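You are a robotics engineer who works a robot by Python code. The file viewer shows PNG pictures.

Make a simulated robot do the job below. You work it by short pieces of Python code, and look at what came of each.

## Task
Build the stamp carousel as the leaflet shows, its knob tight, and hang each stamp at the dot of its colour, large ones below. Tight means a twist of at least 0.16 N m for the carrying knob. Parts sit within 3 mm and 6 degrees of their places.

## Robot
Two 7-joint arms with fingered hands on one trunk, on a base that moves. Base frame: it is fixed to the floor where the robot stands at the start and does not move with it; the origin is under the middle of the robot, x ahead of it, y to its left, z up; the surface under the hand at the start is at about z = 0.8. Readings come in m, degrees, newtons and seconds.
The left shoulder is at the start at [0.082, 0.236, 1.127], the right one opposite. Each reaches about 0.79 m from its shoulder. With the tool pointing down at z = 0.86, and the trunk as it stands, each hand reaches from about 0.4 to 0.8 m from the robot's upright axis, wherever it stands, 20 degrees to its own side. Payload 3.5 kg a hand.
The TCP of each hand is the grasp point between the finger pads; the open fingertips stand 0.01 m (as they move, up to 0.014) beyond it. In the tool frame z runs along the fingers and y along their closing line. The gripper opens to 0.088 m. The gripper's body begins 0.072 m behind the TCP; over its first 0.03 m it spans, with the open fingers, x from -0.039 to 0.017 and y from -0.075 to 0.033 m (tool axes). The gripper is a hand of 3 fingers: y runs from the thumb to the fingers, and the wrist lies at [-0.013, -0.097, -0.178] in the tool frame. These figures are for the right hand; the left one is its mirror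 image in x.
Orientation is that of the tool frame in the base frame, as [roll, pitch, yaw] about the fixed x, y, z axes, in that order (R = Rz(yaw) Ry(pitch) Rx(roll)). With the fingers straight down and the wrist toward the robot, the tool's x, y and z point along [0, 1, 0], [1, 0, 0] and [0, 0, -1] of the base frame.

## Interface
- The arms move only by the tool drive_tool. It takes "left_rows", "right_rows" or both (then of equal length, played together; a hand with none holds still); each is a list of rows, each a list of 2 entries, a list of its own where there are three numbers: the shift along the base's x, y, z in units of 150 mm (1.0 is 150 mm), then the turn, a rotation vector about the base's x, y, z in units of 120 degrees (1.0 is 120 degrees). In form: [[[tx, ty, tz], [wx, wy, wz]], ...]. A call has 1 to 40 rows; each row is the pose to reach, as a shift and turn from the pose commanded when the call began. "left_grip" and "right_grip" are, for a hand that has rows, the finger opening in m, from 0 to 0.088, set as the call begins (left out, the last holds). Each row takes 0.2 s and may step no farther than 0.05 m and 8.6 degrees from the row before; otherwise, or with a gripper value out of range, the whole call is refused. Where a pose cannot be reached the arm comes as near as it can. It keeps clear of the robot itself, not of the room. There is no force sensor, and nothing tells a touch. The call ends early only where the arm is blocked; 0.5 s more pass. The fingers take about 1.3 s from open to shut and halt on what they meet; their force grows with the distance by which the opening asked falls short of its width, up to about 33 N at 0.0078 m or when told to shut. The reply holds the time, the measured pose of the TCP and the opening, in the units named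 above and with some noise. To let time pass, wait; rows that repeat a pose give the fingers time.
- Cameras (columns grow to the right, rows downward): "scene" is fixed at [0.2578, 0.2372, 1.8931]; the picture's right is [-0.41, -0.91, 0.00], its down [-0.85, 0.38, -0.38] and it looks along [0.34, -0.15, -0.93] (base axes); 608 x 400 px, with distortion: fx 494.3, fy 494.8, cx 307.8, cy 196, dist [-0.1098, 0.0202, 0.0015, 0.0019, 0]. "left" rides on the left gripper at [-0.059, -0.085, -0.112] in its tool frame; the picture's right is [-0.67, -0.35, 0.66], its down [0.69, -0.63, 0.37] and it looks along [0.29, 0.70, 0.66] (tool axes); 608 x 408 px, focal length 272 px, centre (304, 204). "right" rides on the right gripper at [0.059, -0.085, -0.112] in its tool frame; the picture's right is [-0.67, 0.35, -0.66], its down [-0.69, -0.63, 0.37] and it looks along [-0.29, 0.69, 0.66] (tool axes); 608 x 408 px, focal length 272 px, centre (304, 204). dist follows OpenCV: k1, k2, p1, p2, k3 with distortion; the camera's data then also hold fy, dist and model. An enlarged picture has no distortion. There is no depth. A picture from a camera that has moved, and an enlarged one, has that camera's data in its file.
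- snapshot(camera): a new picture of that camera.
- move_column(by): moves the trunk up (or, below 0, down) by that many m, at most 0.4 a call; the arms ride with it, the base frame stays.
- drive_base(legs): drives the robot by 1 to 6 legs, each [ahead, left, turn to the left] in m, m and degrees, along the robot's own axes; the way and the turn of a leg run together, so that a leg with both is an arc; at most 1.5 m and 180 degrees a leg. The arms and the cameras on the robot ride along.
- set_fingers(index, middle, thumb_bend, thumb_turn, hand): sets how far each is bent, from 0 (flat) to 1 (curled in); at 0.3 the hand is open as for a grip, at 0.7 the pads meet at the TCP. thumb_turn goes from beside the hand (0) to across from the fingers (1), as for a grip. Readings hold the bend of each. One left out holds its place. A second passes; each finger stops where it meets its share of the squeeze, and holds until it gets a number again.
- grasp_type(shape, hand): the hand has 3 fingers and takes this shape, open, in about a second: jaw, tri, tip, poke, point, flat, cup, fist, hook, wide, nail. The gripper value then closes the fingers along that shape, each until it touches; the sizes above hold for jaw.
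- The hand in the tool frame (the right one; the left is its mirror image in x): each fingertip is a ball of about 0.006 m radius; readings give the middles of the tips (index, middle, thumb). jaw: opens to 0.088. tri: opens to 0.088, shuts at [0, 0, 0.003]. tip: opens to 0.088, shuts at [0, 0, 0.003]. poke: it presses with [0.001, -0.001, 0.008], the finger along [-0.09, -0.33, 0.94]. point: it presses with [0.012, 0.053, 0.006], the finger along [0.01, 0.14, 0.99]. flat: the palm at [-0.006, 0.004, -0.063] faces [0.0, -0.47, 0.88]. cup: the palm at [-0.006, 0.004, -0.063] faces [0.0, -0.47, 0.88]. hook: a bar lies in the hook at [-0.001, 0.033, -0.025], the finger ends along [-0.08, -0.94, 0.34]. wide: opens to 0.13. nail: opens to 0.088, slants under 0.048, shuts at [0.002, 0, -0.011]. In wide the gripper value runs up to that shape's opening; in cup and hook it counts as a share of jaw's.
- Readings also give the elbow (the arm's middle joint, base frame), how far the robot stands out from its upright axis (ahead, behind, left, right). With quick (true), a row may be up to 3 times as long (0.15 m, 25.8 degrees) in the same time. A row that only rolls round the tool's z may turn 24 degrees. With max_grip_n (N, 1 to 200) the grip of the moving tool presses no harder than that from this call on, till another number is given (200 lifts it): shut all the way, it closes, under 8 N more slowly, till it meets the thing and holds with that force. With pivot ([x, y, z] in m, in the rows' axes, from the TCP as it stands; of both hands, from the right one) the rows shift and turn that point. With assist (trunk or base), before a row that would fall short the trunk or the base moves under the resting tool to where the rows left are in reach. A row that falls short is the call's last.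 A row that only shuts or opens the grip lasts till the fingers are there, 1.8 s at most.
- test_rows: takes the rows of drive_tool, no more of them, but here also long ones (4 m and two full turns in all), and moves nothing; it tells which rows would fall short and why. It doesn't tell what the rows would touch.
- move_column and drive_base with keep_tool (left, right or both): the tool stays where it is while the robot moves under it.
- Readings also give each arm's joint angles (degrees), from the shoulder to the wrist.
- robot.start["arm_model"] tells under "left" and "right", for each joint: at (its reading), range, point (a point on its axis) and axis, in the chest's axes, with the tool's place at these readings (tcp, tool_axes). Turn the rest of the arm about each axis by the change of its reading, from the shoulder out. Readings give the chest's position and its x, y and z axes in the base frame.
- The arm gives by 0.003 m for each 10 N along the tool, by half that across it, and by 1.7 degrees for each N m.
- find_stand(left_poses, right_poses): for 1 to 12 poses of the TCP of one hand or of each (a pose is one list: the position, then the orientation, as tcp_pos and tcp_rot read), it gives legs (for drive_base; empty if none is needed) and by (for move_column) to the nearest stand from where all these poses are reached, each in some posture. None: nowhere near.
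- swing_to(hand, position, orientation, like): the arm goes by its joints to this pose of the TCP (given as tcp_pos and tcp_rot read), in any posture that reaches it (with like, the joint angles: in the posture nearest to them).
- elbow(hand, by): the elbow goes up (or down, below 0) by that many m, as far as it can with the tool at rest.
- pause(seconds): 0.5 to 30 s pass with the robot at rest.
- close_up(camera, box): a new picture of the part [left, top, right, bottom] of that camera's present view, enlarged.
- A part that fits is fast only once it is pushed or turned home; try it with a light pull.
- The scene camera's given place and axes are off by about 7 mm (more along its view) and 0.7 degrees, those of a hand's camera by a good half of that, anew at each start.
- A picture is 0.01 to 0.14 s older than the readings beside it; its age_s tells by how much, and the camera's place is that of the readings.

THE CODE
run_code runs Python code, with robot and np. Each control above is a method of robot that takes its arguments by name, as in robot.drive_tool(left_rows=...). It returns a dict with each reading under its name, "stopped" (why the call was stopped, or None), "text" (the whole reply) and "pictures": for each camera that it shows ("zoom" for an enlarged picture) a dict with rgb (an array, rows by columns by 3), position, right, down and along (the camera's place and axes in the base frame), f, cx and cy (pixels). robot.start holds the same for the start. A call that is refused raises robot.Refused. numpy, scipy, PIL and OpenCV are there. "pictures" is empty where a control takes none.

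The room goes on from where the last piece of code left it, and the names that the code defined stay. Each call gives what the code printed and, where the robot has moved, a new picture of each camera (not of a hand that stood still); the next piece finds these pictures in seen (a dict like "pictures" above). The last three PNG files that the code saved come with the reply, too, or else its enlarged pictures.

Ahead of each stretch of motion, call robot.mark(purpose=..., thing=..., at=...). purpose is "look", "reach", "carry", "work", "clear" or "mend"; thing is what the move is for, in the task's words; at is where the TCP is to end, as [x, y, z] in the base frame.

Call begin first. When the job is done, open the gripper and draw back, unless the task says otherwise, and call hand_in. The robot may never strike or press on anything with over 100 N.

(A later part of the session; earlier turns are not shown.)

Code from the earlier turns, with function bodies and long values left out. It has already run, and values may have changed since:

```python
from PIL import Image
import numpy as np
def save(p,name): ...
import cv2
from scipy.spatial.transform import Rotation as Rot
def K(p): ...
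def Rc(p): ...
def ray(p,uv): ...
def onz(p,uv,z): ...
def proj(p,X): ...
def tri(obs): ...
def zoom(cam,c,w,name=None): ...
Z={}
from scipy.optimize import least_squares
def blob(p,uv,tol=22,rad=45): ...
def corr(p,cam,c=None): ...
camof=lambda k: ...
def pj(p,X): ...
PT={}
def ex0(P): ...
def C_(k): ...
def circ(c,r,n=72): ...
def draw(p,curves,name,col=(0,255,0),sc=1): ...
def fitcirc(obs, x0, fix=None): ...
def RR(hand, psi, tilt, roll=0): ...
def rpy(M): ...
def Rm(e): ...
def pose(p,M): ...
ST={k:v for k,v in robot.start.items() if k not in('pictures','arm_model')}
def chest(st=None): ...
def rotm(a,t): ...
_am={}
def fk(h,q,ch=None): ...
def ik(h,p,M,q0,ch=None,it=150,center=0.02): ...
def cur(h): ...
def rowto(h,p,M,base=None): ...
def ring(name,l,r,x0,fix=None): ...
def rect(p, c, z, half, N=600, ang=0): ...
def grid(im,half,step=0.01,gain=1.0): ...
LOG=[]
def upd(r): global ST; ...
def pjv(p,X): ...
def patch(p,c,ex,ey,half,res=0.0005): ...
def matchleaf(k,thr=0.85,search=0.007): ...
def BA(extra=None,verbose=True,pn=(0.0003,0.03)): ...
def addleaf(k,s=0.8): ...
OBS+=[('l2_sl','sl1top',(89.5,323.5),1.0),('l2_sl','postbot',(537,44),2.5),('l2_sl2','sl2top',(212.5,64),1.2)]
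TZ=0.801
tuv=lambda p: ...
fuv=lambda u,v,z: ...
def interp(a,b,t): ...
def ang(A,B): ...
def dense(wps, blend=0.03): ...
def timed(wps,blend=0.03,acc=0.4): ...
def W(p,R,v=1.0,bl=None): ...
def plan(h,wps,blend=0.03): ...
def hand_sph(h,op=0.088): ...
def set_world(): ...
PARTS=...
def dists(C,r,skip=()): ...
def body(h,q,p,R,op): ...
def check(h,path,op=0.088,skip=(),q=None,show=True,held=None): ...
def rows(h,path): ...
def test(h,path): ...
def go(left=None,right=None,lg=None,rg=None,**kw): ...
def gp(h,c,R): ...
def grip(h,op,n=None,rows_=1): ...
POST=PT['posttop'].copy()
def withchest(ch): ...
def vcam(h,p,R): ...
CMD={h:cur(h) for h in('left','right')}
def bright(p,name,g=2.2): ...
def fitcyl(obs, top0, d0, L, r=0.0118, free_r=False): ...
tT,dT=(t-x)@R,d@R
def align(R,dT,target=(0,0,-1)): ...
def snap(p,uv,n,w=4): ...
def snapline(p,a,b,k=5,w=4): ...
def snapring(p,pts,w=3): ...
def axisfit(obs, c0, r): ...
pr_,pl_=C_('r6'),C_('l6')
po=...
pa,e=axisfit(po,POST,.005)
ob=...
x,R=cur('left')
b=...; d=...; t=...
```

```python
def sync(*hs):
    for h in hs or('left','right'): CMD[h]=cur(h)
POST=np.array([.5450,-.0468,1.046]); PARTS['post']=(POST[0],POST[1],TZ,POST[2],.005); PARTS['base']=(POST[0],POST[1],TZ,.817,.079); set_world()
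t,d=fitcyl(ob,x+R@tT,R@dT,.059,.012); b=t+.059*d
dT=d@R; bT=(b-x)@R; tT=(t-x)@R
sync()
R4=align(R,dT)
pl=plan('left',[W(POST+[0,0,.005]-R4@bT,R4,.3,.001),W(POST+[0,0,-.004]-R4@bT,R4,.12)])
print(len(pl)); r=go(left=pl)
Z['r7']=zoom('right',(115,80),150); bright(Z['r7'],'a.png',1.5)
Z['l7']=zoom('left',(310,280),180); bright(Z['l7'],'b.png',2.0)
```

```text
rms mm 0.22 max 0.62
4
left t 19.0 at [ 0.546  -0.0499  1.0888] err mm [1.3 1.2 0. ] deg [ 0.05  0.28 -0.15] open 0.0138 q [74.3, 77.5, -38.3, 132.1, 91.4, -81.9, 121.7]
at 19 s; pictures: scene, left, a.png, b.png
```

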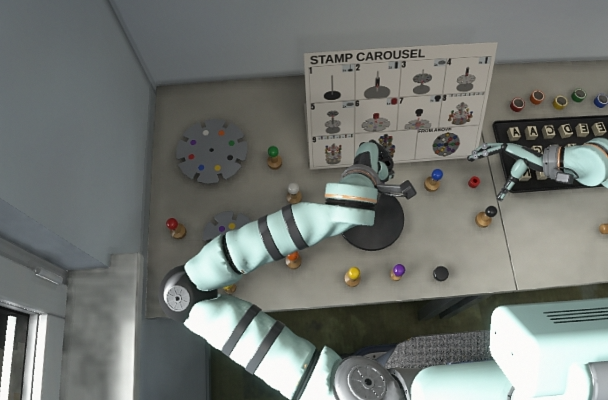

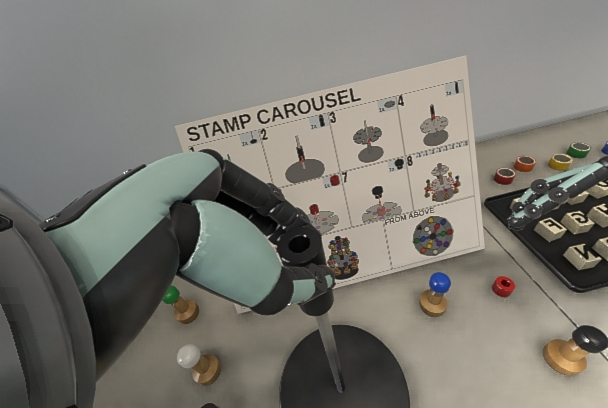

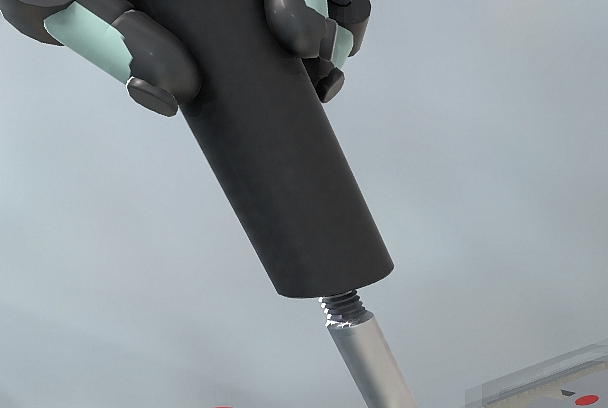

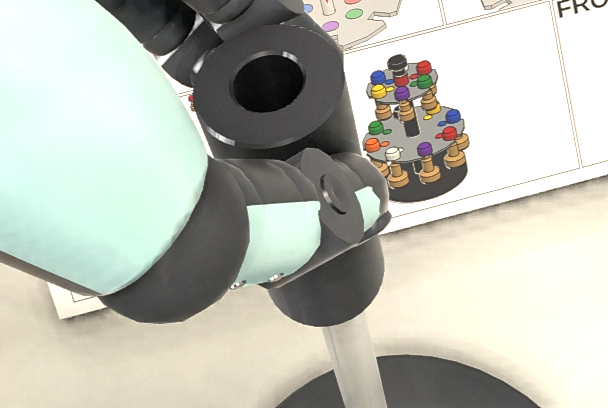

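```python
pr_,pl_=C_('r7'),C_('l7')
po=[(pr_,snapline(pr_,(334,341),(361,402))+snapline(pr_,(379,328),(413,400))),(pl_,snapline(pl_,(324,336),(329,356))+snapline(pl_,(335,378),(342,400))+snapline(pl_,(366,322),(372,348))+snapline(pl_,(377,368),(384,400)))]
pa,e=axisfit(po,POST,.005); print('post',pa,e)
ob=[(pr_,'side',snapline(pr_,(186,122),(272,283))+snapline(pr_,(322,105),(388,253))),(pr_,'bot',snapring(pr_,[(282,296),(300,298),(318,297)])+snapring(pr_,[(362,286),(378,281),(390,274)])),
    (pl_,'top',snapring(pl_,[(193,100),(210,53),(268,24),(318,32),(344,70)])+snapring(pl_,[(328,118),(278,146),(233,146),(203,127)])),(pl_,'bot',snapring(pl_,[(274,303),(297,322),(327,326),(362,312),(383,283)])),(pl_,'side',snapline(pl_,(350,100),(357,140),3))]
x,R=cur('left')
t,d=fitcyl(ob,x+R@tT,R@dT,.059,.012); b=t+.059*d; print('top',t,'dir',d,'bot',b,'tool',(t-x)@R,d@R)
```

```text
post [ 0.5448 -0.047   0.005 ] 0.2
rms mm 0.32 max 0.77
top [ 0.5468 -0.0457  1.1004] dir [-0.0017 -0.0158 -0.9999] bot [ 0.5467 -0.0466  1.0414] tool [-0.0031  0.0006 -0.012 ] [ 0.5591 -0.0403  0.8281]
at 19 s; pictures: none, as the robot has not moved
```

```python
dT=d@R; bT=(b-x)@R; tT=(t-x)@R
p0,Rc0=CMD['left']; dl=np.r_[pa[:2]-b[:2]-[0,.0002],0]
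pl=plan('left',[W(p0+dl+[0,0,-.001],Rc0,.1,.001),W(p0+dl+[0,0,-.012],Rc0,.12),W(p0+dl+[0,0,-.035],Rc0,.25)])
print(len(pl)); r=go(left=pl); print(ST['left_fingertips'])
Z['r8']=zoom('right',(125,100),170); bright(Z['r8'],'a.png',1.5)
Z['l8']=zoom('left',(310,280),180); bright(Z['l8'],'b.png',2.0)
```

```text
5
left t 20.5 at [ 0.546  -0.0513  1.0553] err mm [3.2 0.4 1.5] deg [ 0.05  0.28 -0.15] open 0.0138 q [69.0, 76.5, -39.5, 134.2, 84.0, -79.4, 122.6]
[[-0.0049, 0.0094, 0.0026], [0.0087, 0.0135, 0.0029], [0.0001, -0.0146, 0.0022]]
at 20 s; pictures: scene, left, a.png, b.png
```

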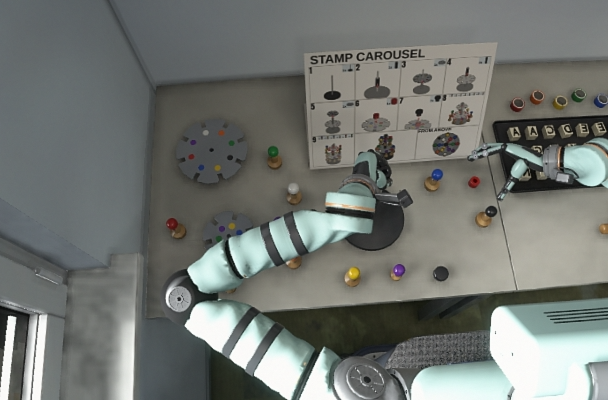

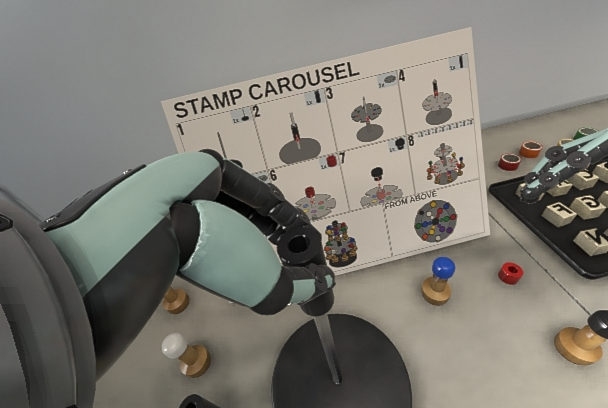

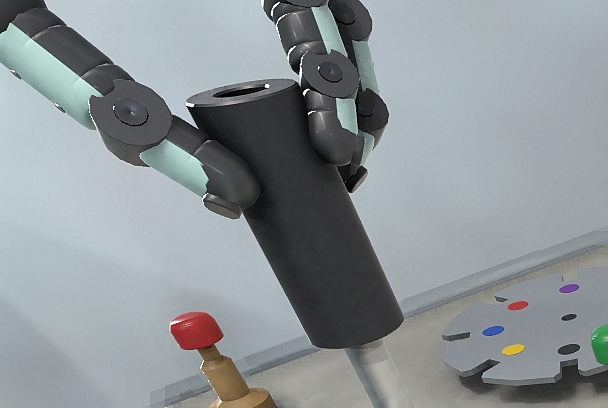

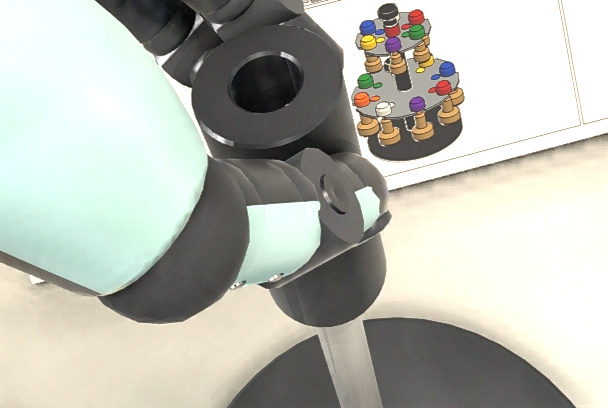

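```python
x,R=cur('left'); b=x+R@bT; print(b,[l['chest position'] for l in LOG[-4:]])
p0,Rc0=CMD['left']; dl=np.r_[pa[:2]-b[:2],0]*.7
dz=.8185-b[2]
pl=plan('left',[W(p0+dl+[0,0,-.02],Rc0,.4),W(p0+dl+[0,0,dz+.02],Rc0,.6),W(p0+dl+[0,0,dz],Rc0,.2)])
check('left',pl,.02,skip=('post','base')); test('left',pl)
r=go(left=pl); x,R=cur('left'); print(x+R@bT)
Z['r9']=zoom('right',(185,225),150); bright(Z['r9'],'a.png',1.5)
```

```text
[ 0.5467 -0.048   1.0079] [[0.0725, -0.0159, 1.1215], [0.0736, -0.0169, 1.1203], [0.0737, -0.017, 1.1203], [0.0735, -0.017, 1.1203]]
left rows 10 ikerr 0.0000 0.0 q end [ 41.  63. -47. 129.  43. -66. 118.] max step 6.0
  q min [ 41.  63. -47. 129.  43. -79. 118.] max [ 68.  76. -40. 136.  81. -66. 124.]
  clear [('table', (0.049, 9, 1)), ('sl1', (0.051, 9, 11)), ('yellowL', (0.054, 9, 13)), ('sill', (0.072, 5, 18)), ('orangeL', (0.093, 9, 22))]
every row is in reach
left t 23.0 at [ 0.5426 -0.0497  0.8666] err mm [1.1 1.2 2.3] deg [-0.11 -0.02 -0.02] open 0.013 q [41.8, 63.9, -47.7, 129.7, 43.3, -65.3, 118.9]
[ 0.5436 -0.0465  0.8192]
at 23 s; pictures: scene, left, a.png
```

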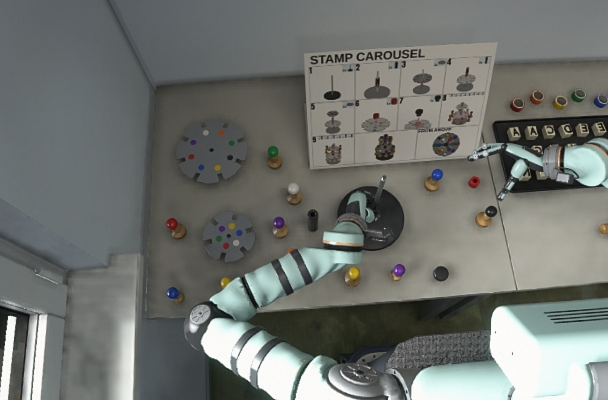

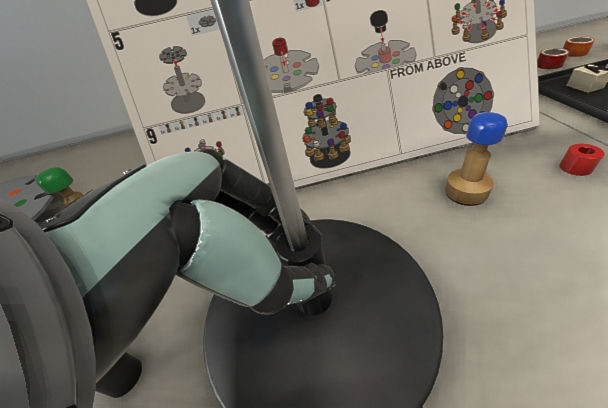

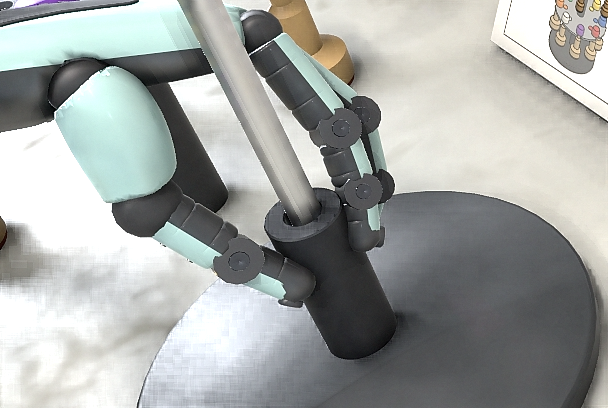

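```python
x,R=cur('left'); p=C_('r9')
def ontool(p,uv,xt,x,R):
    o,v=ray(p,uv); o=(o-x)@R; v=v@R; return o+v*(xt-o[0])/v[0]
for n,uv,xt in[('iMCP',(258,27),-.016),('iPIP',(340,128),-.016),('iDIP',(363,190),-.013),('itip',(366,236),-.005),('iPIPback',(362,125),-.016),('iDIPback',(383,190),-.013),('mPIP',(367,115),.004),('mDIP',(380,187),.003),('tCMC',(75,85),-.01),('tMCP',(140,215),-.003),('tIP',(238,260),-.008),('ttip',(297,288),0)]:
    print(n,ontool(p,uv,xt,x,R))
print(ST['left_fingertips'],ST['left_bend'])
Image.fromarray(cv2.resize(p['rgb'][0:330,30:430],None,fx=2.2,fy=2.2,interpolation=cv2.INTER_CUBIC)).save('a.png')
zoom('right',(110,200),220,'b.png');
```

```text
iMCP [-0.016   0.0247 -0.0657]
iPIP [-0.016  0.024 -0.027]
iDIP [-0.013   0.0178 -0.0071]
itip [-0.005   0.0114  0.0061]
iPIPback [-0.016   0.03   -0.0236]
iDIPback [-0.013   0.0227 -0.003 ]
mPIP [ 0.004   0.0402 -0.0236]
mDIP [ 0.003   0.0276 -0.0023]
tCMC [-0.01   -0.0234 -0.0798]
tMCP [-0.003  -0.0329 -0.0406]
tIP [-0.008  -0.0225 -0.0136]
ttip [ 0.     -0.0138  0.0054]
[[-0.0058, 0.0106, 0.0041], [0.0087, 0.0135, 0.0029], [0.0001, -0.0146, 0.0022]] [0.66, 0.63, 0.61, 1.0]
at 23 s; pictures: a.png, b.png
```

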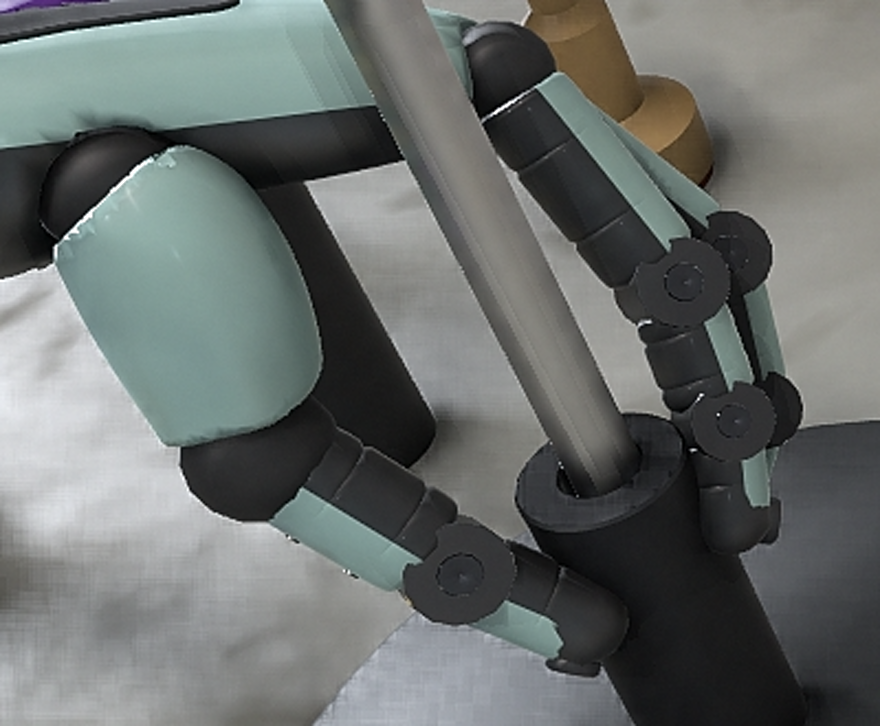

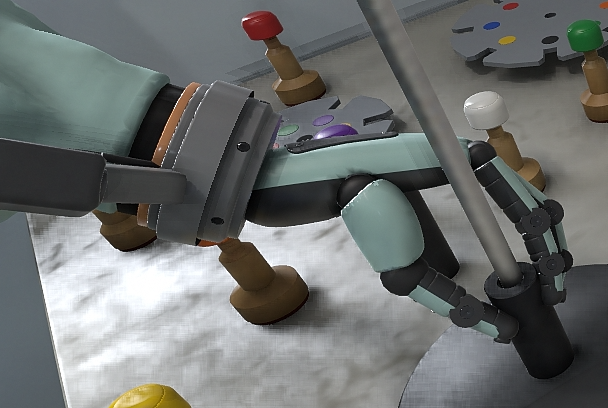

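```python
def RP(psi,al):
    p,a=np.radians(psi),np.radians(al)
    z=np.array([np.cos(a)*np.cos(p),np.cos(a)*np.sin(p),-np.sin(a)]); y=np.array([-np.sin(a)*np.cos(p),-np.sin(a)*np.sin(p),-np.cos(a)])
    return np.c_[np.cross(y,z),y,z]
def hd(a): return np.array([np.cos(np.radians(a)),np.sin(np.radians(a)),0])
BIG=np.mean([v for n,v in PT.items() if n.startswith('big_')],0); SM=np.mean([v for n,v in PT.items() if n.startswith('small_')],0); print(BIG,SM)
rng=np.random.default_rng(0)
def sols(h,p,R,n=25):
    out=[]; lo,hi=_am[h]['rng'].T
    for i in range(n):
        q0=np.array([rng.uniform(30,120),rng.uniform(40,100),rng.uniform(-70,-10),rng.uniform(50,130),rng.uniform(-150,150),rng.uniform(-140,140),rng.uniform(-160,160)])
        q,e,ea,P=ik(h,p,R,q0,it=80)
        if e<.001 and ea<.3 and not any(np.abs(q[4:]-o[0][4:]).max()<45 for o in out): out.append((q,P[3]))
    return out
for name,p,R in[('pick',BIG-hd(19)*.066,RP(19,30)),('top-45',POST+[0,0,.03]-hd(-45)*.066,RP(-45,30)),('low-45',np.r_[POST[:2],.895]-hd(-45)*.066,RP(-45,30)),('top-80',POST+[0,0,.03]-hd(-80)*.066,RP(-80,30)),('low-80',np.r_[POST[:2],.895]-hd(-80)*.066,RP(-80,30))]:
    print(name)
    for q,el in sols('left',p,R): print('  ',np.round(q),np.round(tuv(el),2))
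```

```text
[0.8611 0.2363 0.8211] [0.6348 0.2751 0.8219]
pick
   [ 55.   9.  43.  70. 123. 106. -25.] [0.36 0.27 0.92]
   [  49.   18.   27.   70.   27. -110. -125.] [0.34 0.31 0.91]
   [  85.   67. -101.   71. -115.   58.   56.] [0.36 0.45 1.13]
   [ 67.  65. -69.  71.  86. -74. -92.] [0.34 0.46 1.08]
   [100.   6. 130.  70. -72. -52. 171.] [0.43 0.2  1.1 ]
top-45
   [  98.   82.  -58.  139. -112.   97.   28.] [0.3  0.48 1.22]
   [  93.   81.  -52.  138.  128. -101.  -91.] [0.31 0.48 1.21]
low-45
   [ -63.  146.   60.  135. -133.   52.   63.] [0.31 0.43 1.24]
   [ 100.   74. -104.  142.   73.  -67.  -85.] [0.34 0.46 1.19]
   [ 29.  31. -17. 140. 151. 157. -39.] [0.25 0.38 0.88]
top-80
   [118.  94. -92. 126. -85.  76. -28.] [0.24 0.5  1.25]
   [  88.   91.  -55.  125.  138.  -88. -157.] [0.26 0.51 1.21]
low-80
   [  54.   81.  -51.  128. -118.   71.  -20.] [0.26 0.52 1.1 ]
   [-46. 146.  34. 121. 122. -22. 170.] [0.29 0.42 1.28]
   [ 27.  27.   3. 127. 160. 163. -95.] [0.24 0.37 0.87]
   [  77.   86.  -80.  129.  100.  -57. -163.] [0.28 0.51 1.16]
   [ 127.  -22.  141.  128.  -36. -104.   71.] [0.35 0.03 1.18]
at 23 s; pictures: none, as the robot has not moved
```

```python
PARTS['sl2']=(POST[0],POST[1],.817,.876,.012); PARTS['big']=(BIG[0],BIG[1],.817,.822,.088); PARTS['small']=(SM[0],SM[1],.818,.823,.061); set_world()
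def jway(h,q0,q1,pa,pb,Ra,Rb,n=6,lift=0.0,side=(0,0,0)):
    # waypoints whose orientation follows a joint-linear path; the wrist runs from its start to its end
    wo=np.array([-.013 if h=='right' else .013,-.097,-.178]); wa=pa+Ra@wo; wb=pb+Rb@wo; out=[]
    for t in np.linspace(0,1,n+1)[1:-1]:
        R=fk(h,np.array(q0)*(1-t)+np.array(q1)*t)[1]
        w=wa*(1-t)+wb*t+(np.array([0,0,lift])+side)*np.sin(np.pi*t)
        out.append(W(w-R@wo,R,1,.05))
    return out+[W(pb,Rb,1)]
p0,Rc0=CMD['left']
pa_=p0-Rc0[:,2]*.075+[0,0,.03]
RB=RP(19,30); pB=BIG-hd(19)*.135+[0,0,.06]
qa=ik('left',pa_,Rc0,ST['left_joint angles'],center=.002)[0]; qb=ik('left',pB,RB,[67,65,-69,71,86,-74,-92],center=.002)[0]; print(qa,qb)
wps=[W(p0-Rc0[:,2]*.03,Rc0,.6),W(pa_,Rc0)]+jway('left',qa,qb,pa_,pB,Rc0,RB,lift=.05)
pl=plan('left',wps); Q,_,_=check('left',pl,.05,skip=('sl2',)); test('left',pl)
print(np.round([tuv(p) for p,R in pl],2)[::3])
```

```text
[ 47.0809  80.7681 -39.748  136.8416  61.7267 -62.5014 117.2258] [ 70.2137  76.5473 -69.0793  95.7013  90.4019 -85.1596 -74.6187]
left rows 27 ikerr 0.0000 0.0 q end [ 66.  75. -63.  96.  90. -88. -75.] max step 9.0
  q min [ 42.  65. -63.  96.  44. -88. -75.] max [ 66.  86. -41. 136.  90. -63. 119.]
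  clear [('post', (0.013, 0, 3)), ('whiteL', (0.025, 17, 0)), ('purpleL', (0.039, 26, 11)), ('base', (0.041, 0, 1)), ('table', (0.045, 26, 1))]
every row is in reach
[[0.53 0.14 0.87]
 [0.52 0.19 0.95]
 [0.53 0.23 0.95]
 [0.54 0.27 0.95]
 [0.56 0.31 0.94]
 [0.57 0.35 0.94]
 [0.59 0.38 0.92]
 [0.6  0.41 0.91]
 [0.62 0.43 0.89]]
at 23 s; pictures: scene
```

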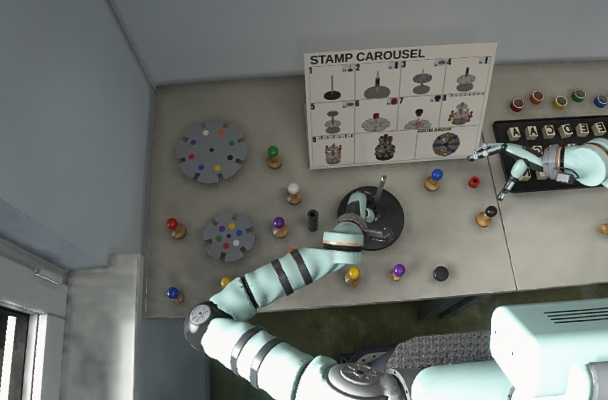

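```python
p0,Rc0=CMD['left']
r=go(left=[(p0+[0,0,-.0025],Rc0)])
robot.mark(purpose='clear',thing='short sleeve',at=list(map(float,pa_)))
r=grip('left',.05)
p0,Rc0=CMD['left']
pB=BIG-hd(19)*.135+[0,0,.065]
wps=[W(p0-Rc0[:,2]*.03,Rc0,.6),W(pa_,Rc0)]+jway('left',qa,qb,pa_,pB,Rc0,RB,lift=.07)
pl=plan('left',wps); Q,_,_=check('left',pl,.05,skip=('sl2',))
robot.mark(purpose='reach',thing='large disc',at=list(map(float,BIG-hd(19)*.066+[0,0,-.005])))
r=go(left=pl); print(ST['left_fingertips'],ST['left_bend'])
```

```text
left t 23.5 at [ 0.5432 -0.05    0.8652] err mm [1.7 0.9 3.4] deg [ 0.    0.04 -0.18] open 0.0134 q [41.6, 63.9, -47.7, 129.4, 43.0, -64.7, 118.5]
left t 25.1 at [ 0.543  -0.049   0.8615] err mm [ 1.5  1.9 -0.3] deg [ 0.05  0.28 -0.05] open 0.0496 q [41.4, 63.7, -47.9, 129.4, 42.8, -64.9, 118.7]
[[-0.0051, 0.0308, 0.0034], [0.0103, 0.031, 0.003], [0.0004, -0.0325, 0.002]] [0.47, 0.47, 0.48, 1.0]
left rows 27 ikerr 0.0000 0.0 q end [ 65.  75. -61.  95.  90. -90. -75.] max step 9.0
  q min [ 41.  64. -61.  95.  44. -90. -75.] max [ 67.  86. -41. 135.  93. -63. 118.]
  clear [('post', (0.013, 0, 3)), ('whiteL', (0.037, 23, 7)), ('base', (0.039, 0, 1)), ('purpleL', (0.042, 26, 11)), ('sl1', (0.05, 0, 11))]
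left t 30.9 at [0.7356 0.1951 0.8852] err mm [ 2.1  2.7 -0.9] deg [-0.03  0.09 -0.1 ] open 0.0501 q [63.9, 75.6, -58.8, 96.2, 90.4, -91.0, -74.7]
[[-0.0051, 0.0308, 0.0034], [0.0103, 0.031, 0.003], [0.0004, -0.0325, 0.002]] [0.47, 0.47, 0.48, 1.0]
at 31 s; pictures: scene, left
```

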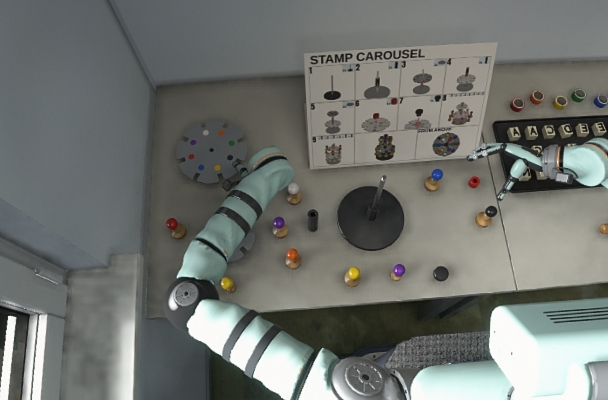

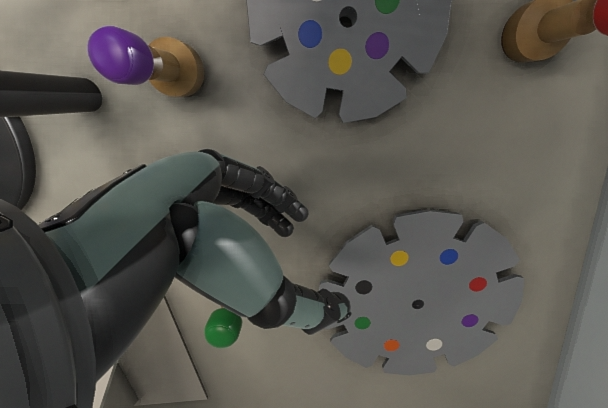

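```python
def rebase(h,d): CMD[h]=(CMD[h][0]+np.array(d),CMD[h][1])
rebase('left',[.0018,.0022,-.0005])
def finddots(k,names,pts,tol=16,show=False):
    p=C_(k); out={}
    for n,X in zip(names,pts):
        uv=pjv(p,np.array([X]))[0]; ring=pjv(p,circ(X,.00735,24)); rad=np.linalg.norm(ring-uv,axis=1).max()
        H,Wd=p['rgb'].shape[:2]
        if ring.min()<2 or ring[:,0].max()>Wd-3 or ring[:,1].max()>H-3: continue
        A=abs(cv2.contourArea(ring.astype(np.float32)))
        q,a=blob(p,uv,tol,rad*2.0)
        if .75<a/A<1.15: out[n]=q+.5
        if show: print(n,np.round(q+.5-uv,1),round(a/A,2))
    return out
Z['l10_big']=zoom('left',(420,290),250,'a.png'); Z['l10_small']=zoom('left',(350,60),200,'b.png')
for k,pre_ in(('l10_big','big_'),('l10_small','small_'),('r6_discs','big_'),('r6_discs','small_')):
    nm=[n for n in PT if n.startswith(pre_)]; f=finddots(k,nm,[PT[n] for n in nm],show=True)
    for n,uv in f.items(): OBS.append((k,n,uv,.6))
s=BA(ex0)
BIG=np.mean([v for n,v in PT.items() if n.startswith('big_')],0); SM=np.mean([v for n,v in PT.items() if n.startswith('small_')],0); print(BIG,SM,PT['posttop'],PT['sl1top'])
```

```text
big_black [1.3 3.6] 0.96
big_blue [1.2 3.7] 0.96
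big_green [1.2 3.6] 0.96
big_orange [1.1 3.5] 0.89
big_purple [1.1 3.4] 0.99
big_red [1.1 3.4] 0.93
big_white [1.1 3.5] 0.97
big_yellow [1.2 3.8] 0.91
small_blue [3.2 6.9] 0.99
small_purple [2.4 7. ] 1.0
small_yellow [2.8 6.9] 0.96
big_black [0.3 0.3] 0.84
big_blue [-0.   0.3] 0.73
big_green [-4.6  5.9] 3.11
big_orange [0.2 0.4] 0.64
big_purple [0.2 0.4] 0.92
big_red [0.2 0.4] 0.69
big_white [-0.2  0.6] 0.81
big_yellow [0.2 0.3] 0.64
small_blue [12.   3.8] 3.25
small_green [0.4 2.9] 0.73
small_purple [0.9 1. ] 0.61
small_red [1.6 0.4] 0.45
small_white [0.8 0.8] 0.63
small_yellow [-2.   0.2] 0.4
cost 27.9 nobs 208
scene [  1.5667  -1.8615 -19.503 ] [ 0.427   0.4028 -0.194 ] sd [1.4 1.9 0.9] [0.1  0.07 0.06]
left [ 0.9469 -0.629  -0.4229] [ 0.2589 -0.3846  0.0041] sd [0.3 0.4 0.6] [0.05 0.05 0.05]
right [ 0.4645 -0.657   3.6027] [ 0.0609 -0.0498 -0.1743] sd [0.7 0.5 0.5] [0.06 0.07 0.06]
shot corr max mm 1.3205839844382359
[0.8621 0.2362 0.8208] [0.6357 0.275  0.8214] [ 0.545  -0.0468  1.0454] [0.5818 0.0865 0.8889]
at 31 s; pictures: a.png, b.png
```

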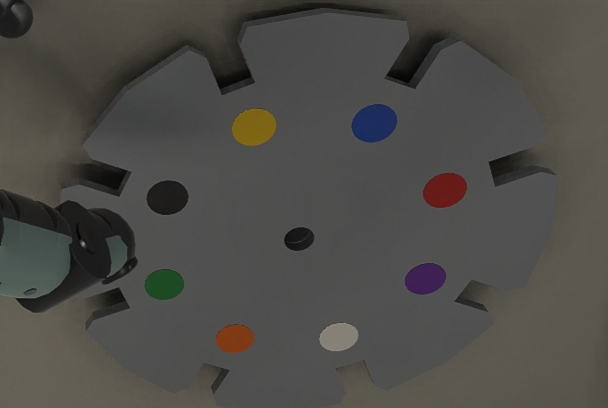

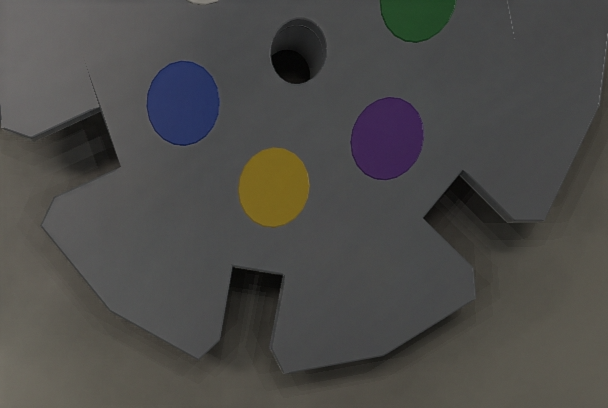

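```python
Z['l10_h']=zoom('left',(348,25),100); bright(Z['l10_h'],'a.png',2.8)
Z['l10_h2']=zoom('left',(418,304),100); bright(Z['l10_h2'],'b.png',3)
Z['r10']=zoom('right',(110,182),100); bright(Z['r10'],'c.png',1.6)
p=C_('l10_h')
for dz in(0,.004,.008,.012,.021): 
    uv=proj(p,circ(SM-[0,0,dz],.0054)); print(dz,uv.mean(0),uv.min(0),uv.max(0))
```

```text
0 [305.2332  99.2141] [250.5996  34.4899] [359.9525 163.1667]
0.004 [300.1658 110.2082] [246.7513  47.0586] [353.6628 172.6217]
0.008 [295.3184 120.7246] [243.0699  59.0751] [347.6466 181.6709]
0.012 [290.6771 130.7937] [239.5447  70.5753] [341.8864 190.3398]
0.021 [280.9226 151.9548] [232.135   94.7268] [329.7813 208.5729]
at 31 s; pictures: a.png, b.png, c.png
```

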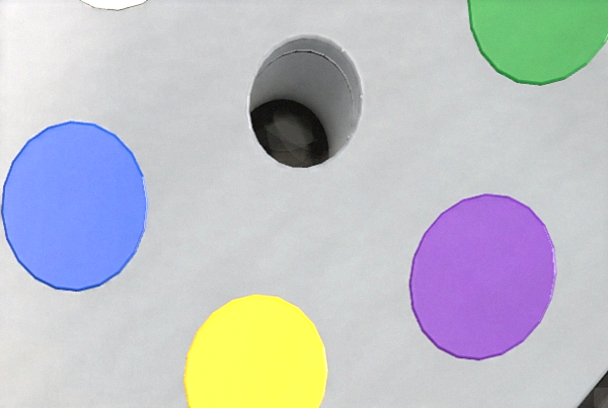

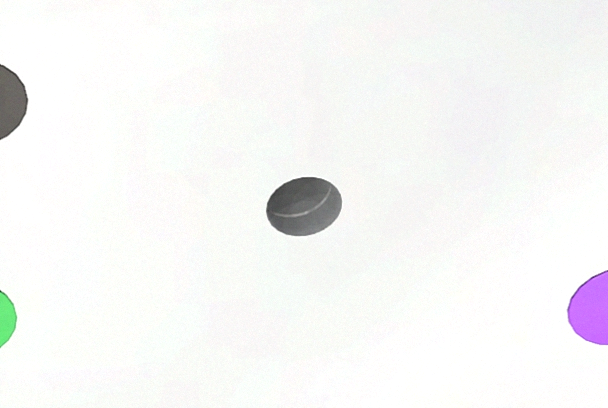

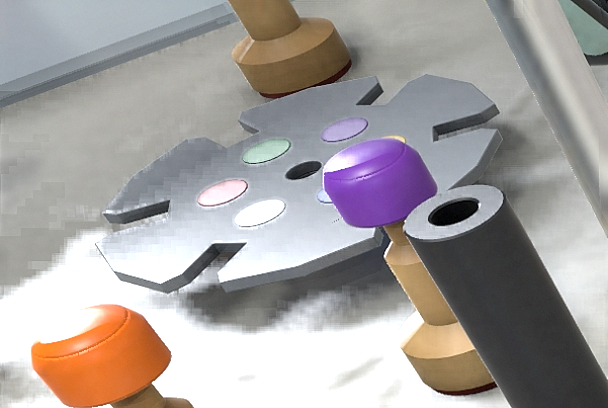

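```python
def fingers(h,**kw):
    r=upd(robot.set_fingers(hand=h,**kw)); print(r['t'],ST[h+'_bend'],ST[h+'_fingertips'],ST[h+'_opening']); return r
r=fingers('left',thumb_bend=0.88)
Z['l11']=zoom('left',(270,230),220); bright(Z['l11'],'a.png',1.8)
Z['r11']=zoom('right',(190,120),130); bright(Z['r11'],'b.png',1.6)
```

```text
32.1 [0.47, 0.47, 0.86, 1.0] [[-0.0051, 0.0308, 0.0034], [0.0103, 0.031, 0.003], [-0.0065, 0.0126, -0.0094]] 0.0074
at 32 s; pictures: scene, left, a.png, b.png
```

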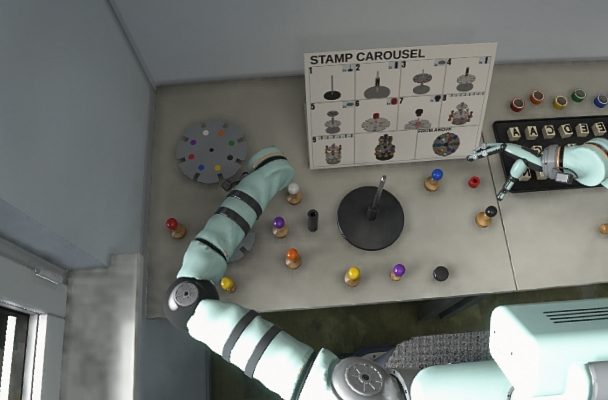

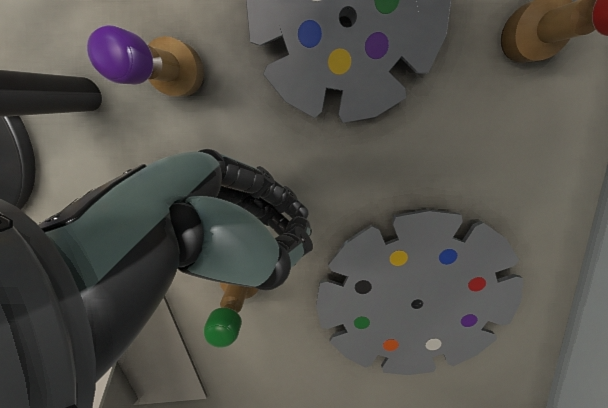

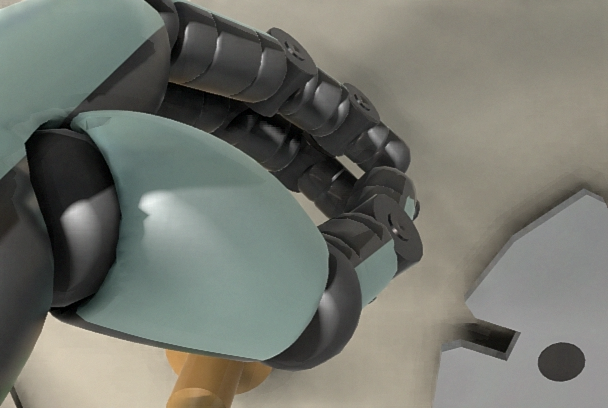

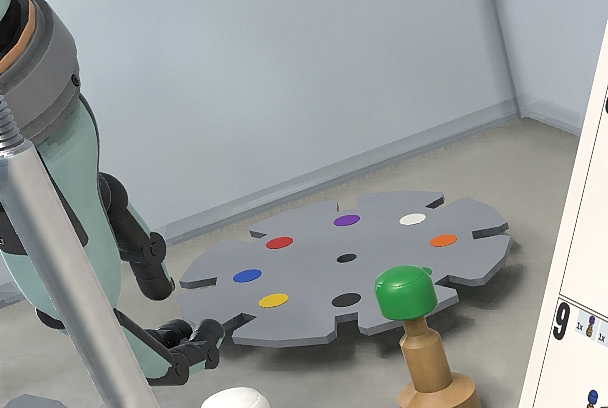

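```python
r=fingers('left',index=0.625,middle=0.655,thumb_bend=0.5)
Z['l12']=zoom('left',(270,230),150); bright(Z['l12'],'a.png',2.0)
Z['r12']=zoom('right',(170,145),100); bright(Z['r12'],'b.png',1.6)
```

```text
33.4 [0.62, 0.65, 0.55, 1.0] [[-0.0046, 0.0152, 0.0028], [0.0103, 0.0113, 0.0027], [0.0004, -0.0272, 0.0027]] 0.0278
at 33 s; pictures: scene, left, a.png, b.png
```

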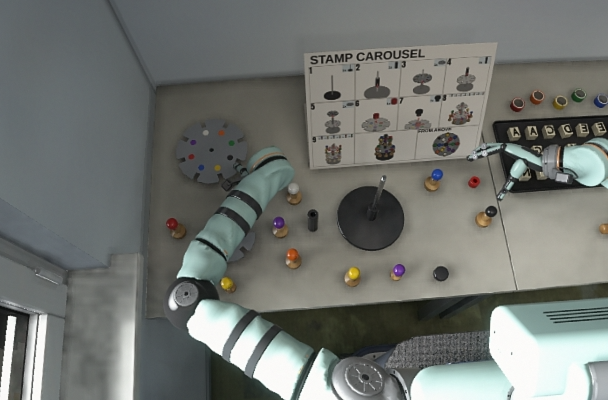

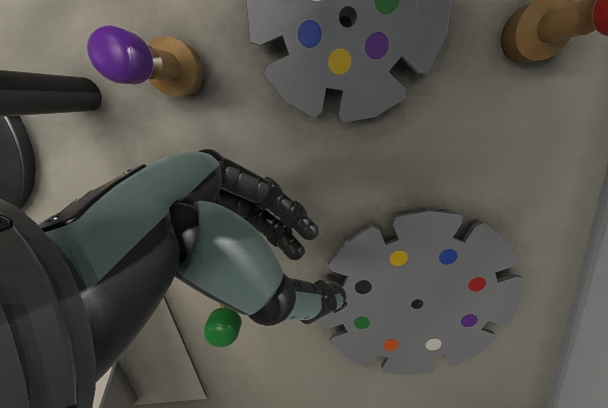

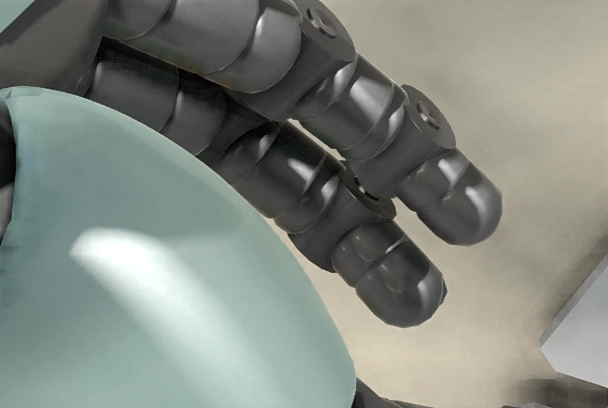

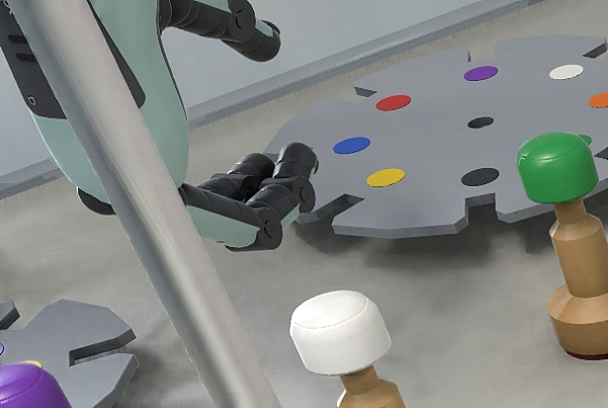

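```python
x,R=cur('left'); pl_,pr_=C_('l12'),C_('r12')
print('tips proj L',proj(pl_,[x+R@np.array(t) for t in ST['left_fingertips']]).round(0).tolist(),'R',proj(pr_,[x+R@np.array(t) for t in ST['left_fingertips']]).round(0).tolist())
for n,a,b in[('mtip',(405,288),(297,160)),('mDIP',(342,215),(292,190)),('mPIP',(240,105),(258,222))]:
    X,e=tri([(pl_,a),(pr_,b)]); print(n,(X-x)@R,e)
for n,uv,xt in[('mPIPcap',(270,228),.021),('mDIPcap',(302,195),.0185),('mMCP',(187,198),.02)]: print(n,ontool(pr_,uv,xt,x,R))
for n,uv,xt in[('iPIPcap',(322,20),-.0145),('iDIPcap',(430,115),-.012),('itip',(465,208),-.0046),('mDIPcap',(367,192),.006)]: print(n,ontool(pl_,uv,xt,x,R))
```

```text
tips proj L [[461.0, 204.0], [402.0, 288.0], [560.0, 474.0]] R [[261.0, 170.0], [300.0, 158.0], [262.0, 41.0]]
mtip [0.0096 0.0115 0.0025] [0.0006264385291920619, 0.0006264385291918666]
mDIP [ 0.0105  0.0227 -0.005 ] [0.0007100409512932815, 0.0007100409512930301]
mPIP [ 0.0083  0.0342 -0.0232] [0.0018752027825652772, 0.0018752027825651306]
mPIPcap [ 0.021   0.0351 -0.0335]
mDIPcap [ 0.0185  0.024  -0.011 ]
mMCP [ 0.02    0.0267 -0.0703]
iPIPcap [-0.0145  0.0264 -0.0301]
iDIPcap [-0.012   0.0215 -0.0084]
itip [-0.0046  0.0145  0.0033]
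mDIPcap [ 0.006   0.0254 -0.0027]
at 33 s; pictures: none, as the robot has not moved
```

```python
TZ=0.8002
def RPr(psi,al,roll): return RP(psi,al)@Rot.from_euler('z',roll,degrees=True).as_matrix()
PARTS['big']=(BIG[0],BIG[1],.817,.821,.088); set_world()
RB=RPr(19.1,34,3)
lat=-RP(19.1,0)[:,0]*.002
pin=np.r_[BIG[:2],.8225]-hd(19.1)*.064+lat
pout=np.r_[BIG[:2],.8235]-hd(19.1)*.103+lat
pl=plan('left',[W(pout-hd(19.1)*.006+[0,0,.015],RB,.6,.01),W(pout,RB,.2)])
check('left',pl,.02,skip=('big',))
r=go(left=pl,max_grip_n=200); print(ST['left_fingertips'])
Z['l13']=zoom('left',(320,230),170); bright(Z['l13'],'a.png',2.0)
Z['r13']=zoom('right',(185,150),100); bright(Z['r13'],'b.png',1.6)
```

```text
left rows 5 ikerr 0.0000 0.0 q end [ 62.  66. -60.  79.  88. -85. -88.] max step 6.0
  q min [ 62.  66. -60.  79.  88. -90. -88.] max [ 64.  74. -59.  93.  90. -85. -77.]
  clear [('table', (0.001, 4, 1)), ('whiteL', (0.03, 1, 11)), ('small', (0.04, 4, 9)), ('purpleL', (0.041, 1, 11)), ('greenL', (0.05, 4, 12))]
left t 34.8 at [0.763  0.2044 0.8242] err mm [-1.1  0.   0.7] deg [ 0.02 -0.35  0.26] open 0.0289 q [61.5, 67.3, -59.8, 80.7, 87.9, -85.7, -86.7]
[[-0.0046, 0.0152, 0.0028], [0.0103, 0.011, 0.0033], [0.0004, -0.028, 0.0034]]
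at 35 s; pictures: scene, left, a.png, b.png
```

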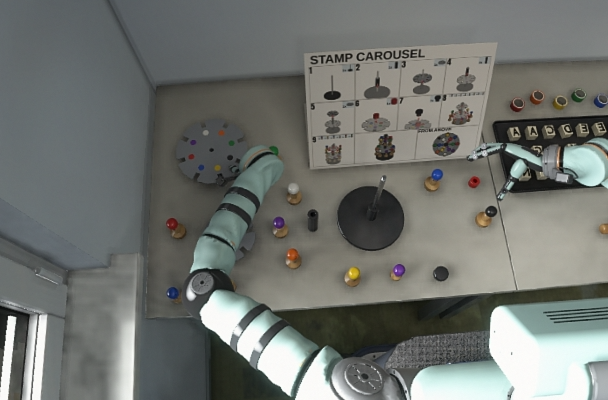

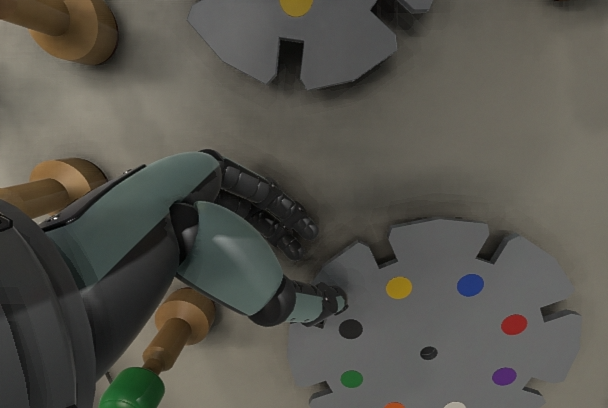

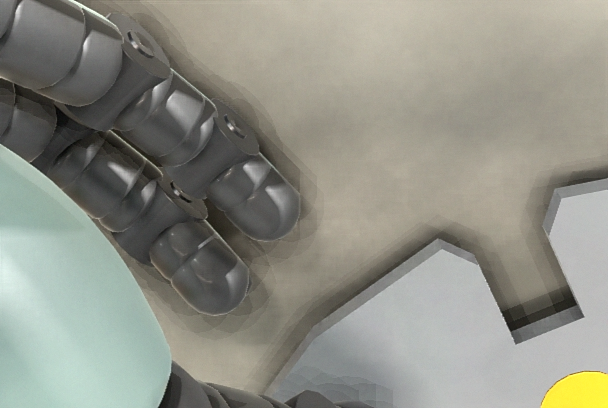

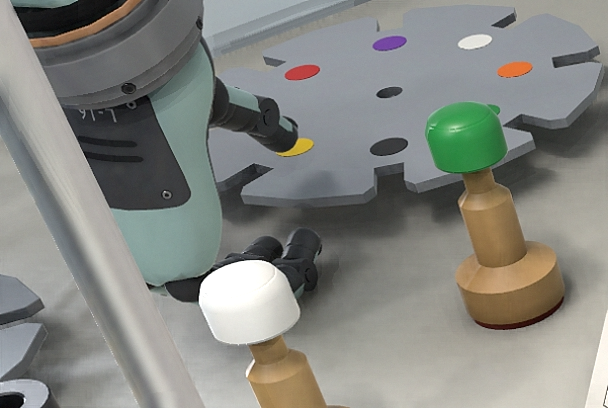

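```python
DM={'big':dict(r=.05215,cols=['white','purple','red','blue','yellow','black','green','orange']),'small':dict(r=.0243,cols=['purple','green','red','white','blue','yellow'])}
for k,c in(('big',BIG),('small',SM)): DM[k]['r']=float(np.mean([np.linalg.norm((PT[k+'_'+n]-c)[:2]) for n in DM[k]['cols']]))
print(DM)
def dpts(k,c,Rd):
    n=len(DM[k]['cols']); a=np.arange(n)*2*np.pi/n
    return c+np.c_[np.cos(a),np.sin(a),0*a]*DM[k]['r']@Rd.T
def Rz(a): return Rot.from_euler('z',a,degrees=True).as_matrix()
def dfit(k,obs,c,Rd):
    # obs: list of (pic, {colour: uv})
    def res(x):
        P=dpts(k,c+x[:3],Rot.from_rotvec(x[3:]).as_matrix()@Rd); r=[]
        for p,f in obs:
            if f: r.append((pjv(p,P[[DM[k]['cols'].index(n) for n in f]])-np.array(list(f.values()))).ravel())
        return np.concatenate(r)
    s=least_squares(res,np.zeros(6),x_scale=[.001]*3+[.01]*3,loss='soft_l1')
    return c+s.x[:3],Rot.from_rotvec(s.x[3:]).as_matrix()@Rd,np.round(np.abs(s.fun).max(),2)
def ddots(k,p,c,Rd,tol=16,lo=.8,hi=1.15,show=False):
    out={}; H,Wd=p['rgb'].shape[:2]
    for n,X in zip(DM[k]['cols'],dpts(k,c,Rd)):
        ring=pjv(p,X+circ([0,0,0],.0074,24)@Rd.T); uv=pjv(p,X[None])[0]
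        if ring.min()<2 or ring[:,0].max()>Wd-3 or ring[:,1].max()>H-3: continue
        A=abs(cv2.contourArea(ring.astype(np.float32))); q,a=blob(p,uv,tol,np.linalg.norm(ring-uv,axis=1).max()*2.2)
        if show: print(n,np.round(q+.5-uv,1),round(a/A,2))
        if lo<a/A<hi: out[n]=q+.5+(uv-cv2.fitEllipse(ring.astype(np.float32))[0])
    return out
def dsay(c,Rd): print('centre',c,'yaw %.1f'%np.degrees(np.arctan2(Rd[1,0],Rd[0,0])),'normal',Rd[:,2],'tilt %.2f'%np.degrees(np.arccos(min(1,Rd[2,2]))))
DB=(BIG.copy(),Rz(-3.4))
Z['l13d']=zoom('left',(440,320),280)
f=ddots('big',C_('l13d'),*DB,show=True); c,Rd,e=dfit('big',[(C_('l13d'),f)],*DB); dsay(c,Rd); print(e)
pl=plan('left',[W(pout+[0,0,-.0025]+hd(19.1)*.004,RB,.12,.002),W(pin+[0,0,-.0015]+hd(19.1)*.001,RB,.15)])
r=go(left=pl); print(ST['left_fingertips'])
Z['l14']=zoom('left',(420,300),330); bright(Z['l14'],'a.png',1.8)
Z['r14']=zoom('right',(192,145),100); bright(Z['r14'],'b.png',1.6)
```

```text
{'big': {'r': 0.05254619999968922, 'cols': ['white', 'purple', 'red', 'blue', 'yellow', 'black', 'green', 'orange']}, 'small': {'r': 0.02444494108440998, 'cols': ['purple', 'green', 'red', 'white', 'blue', 'yellow']}}
purple [-0.6 -1.8] 0.97
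red [-0.6 -1.8] 0.94
blue [ 0.1 -1.9] 0.97
yellow [ 0.6 -2. ] 0.93
black [ 0.5 -2.4] 0.97
green [ 0.1 -2.3] 0.98
centre [0.8621 0.2364 0.8203] yaw -3.5 normal [-0.0006  0.0008  1.    ] tilt 0.05
0.15
left t 36.7 at [0.8005 0.218  0.8235] err mm [-1.4  0.5  2.5] deg [-0.13  0.13  0.19] open 0.0289 q [64.0, 62.2, -58.6, 66.1, 88.8, -83.8, -97.6]
[[-0.0046, 0.0152, 0.0028], [0.0103, 0.011, 0.0033], [0.0004, -0.028, 0.0034]]
at 37 s; pictures: scene, left, a.png, b.png
```

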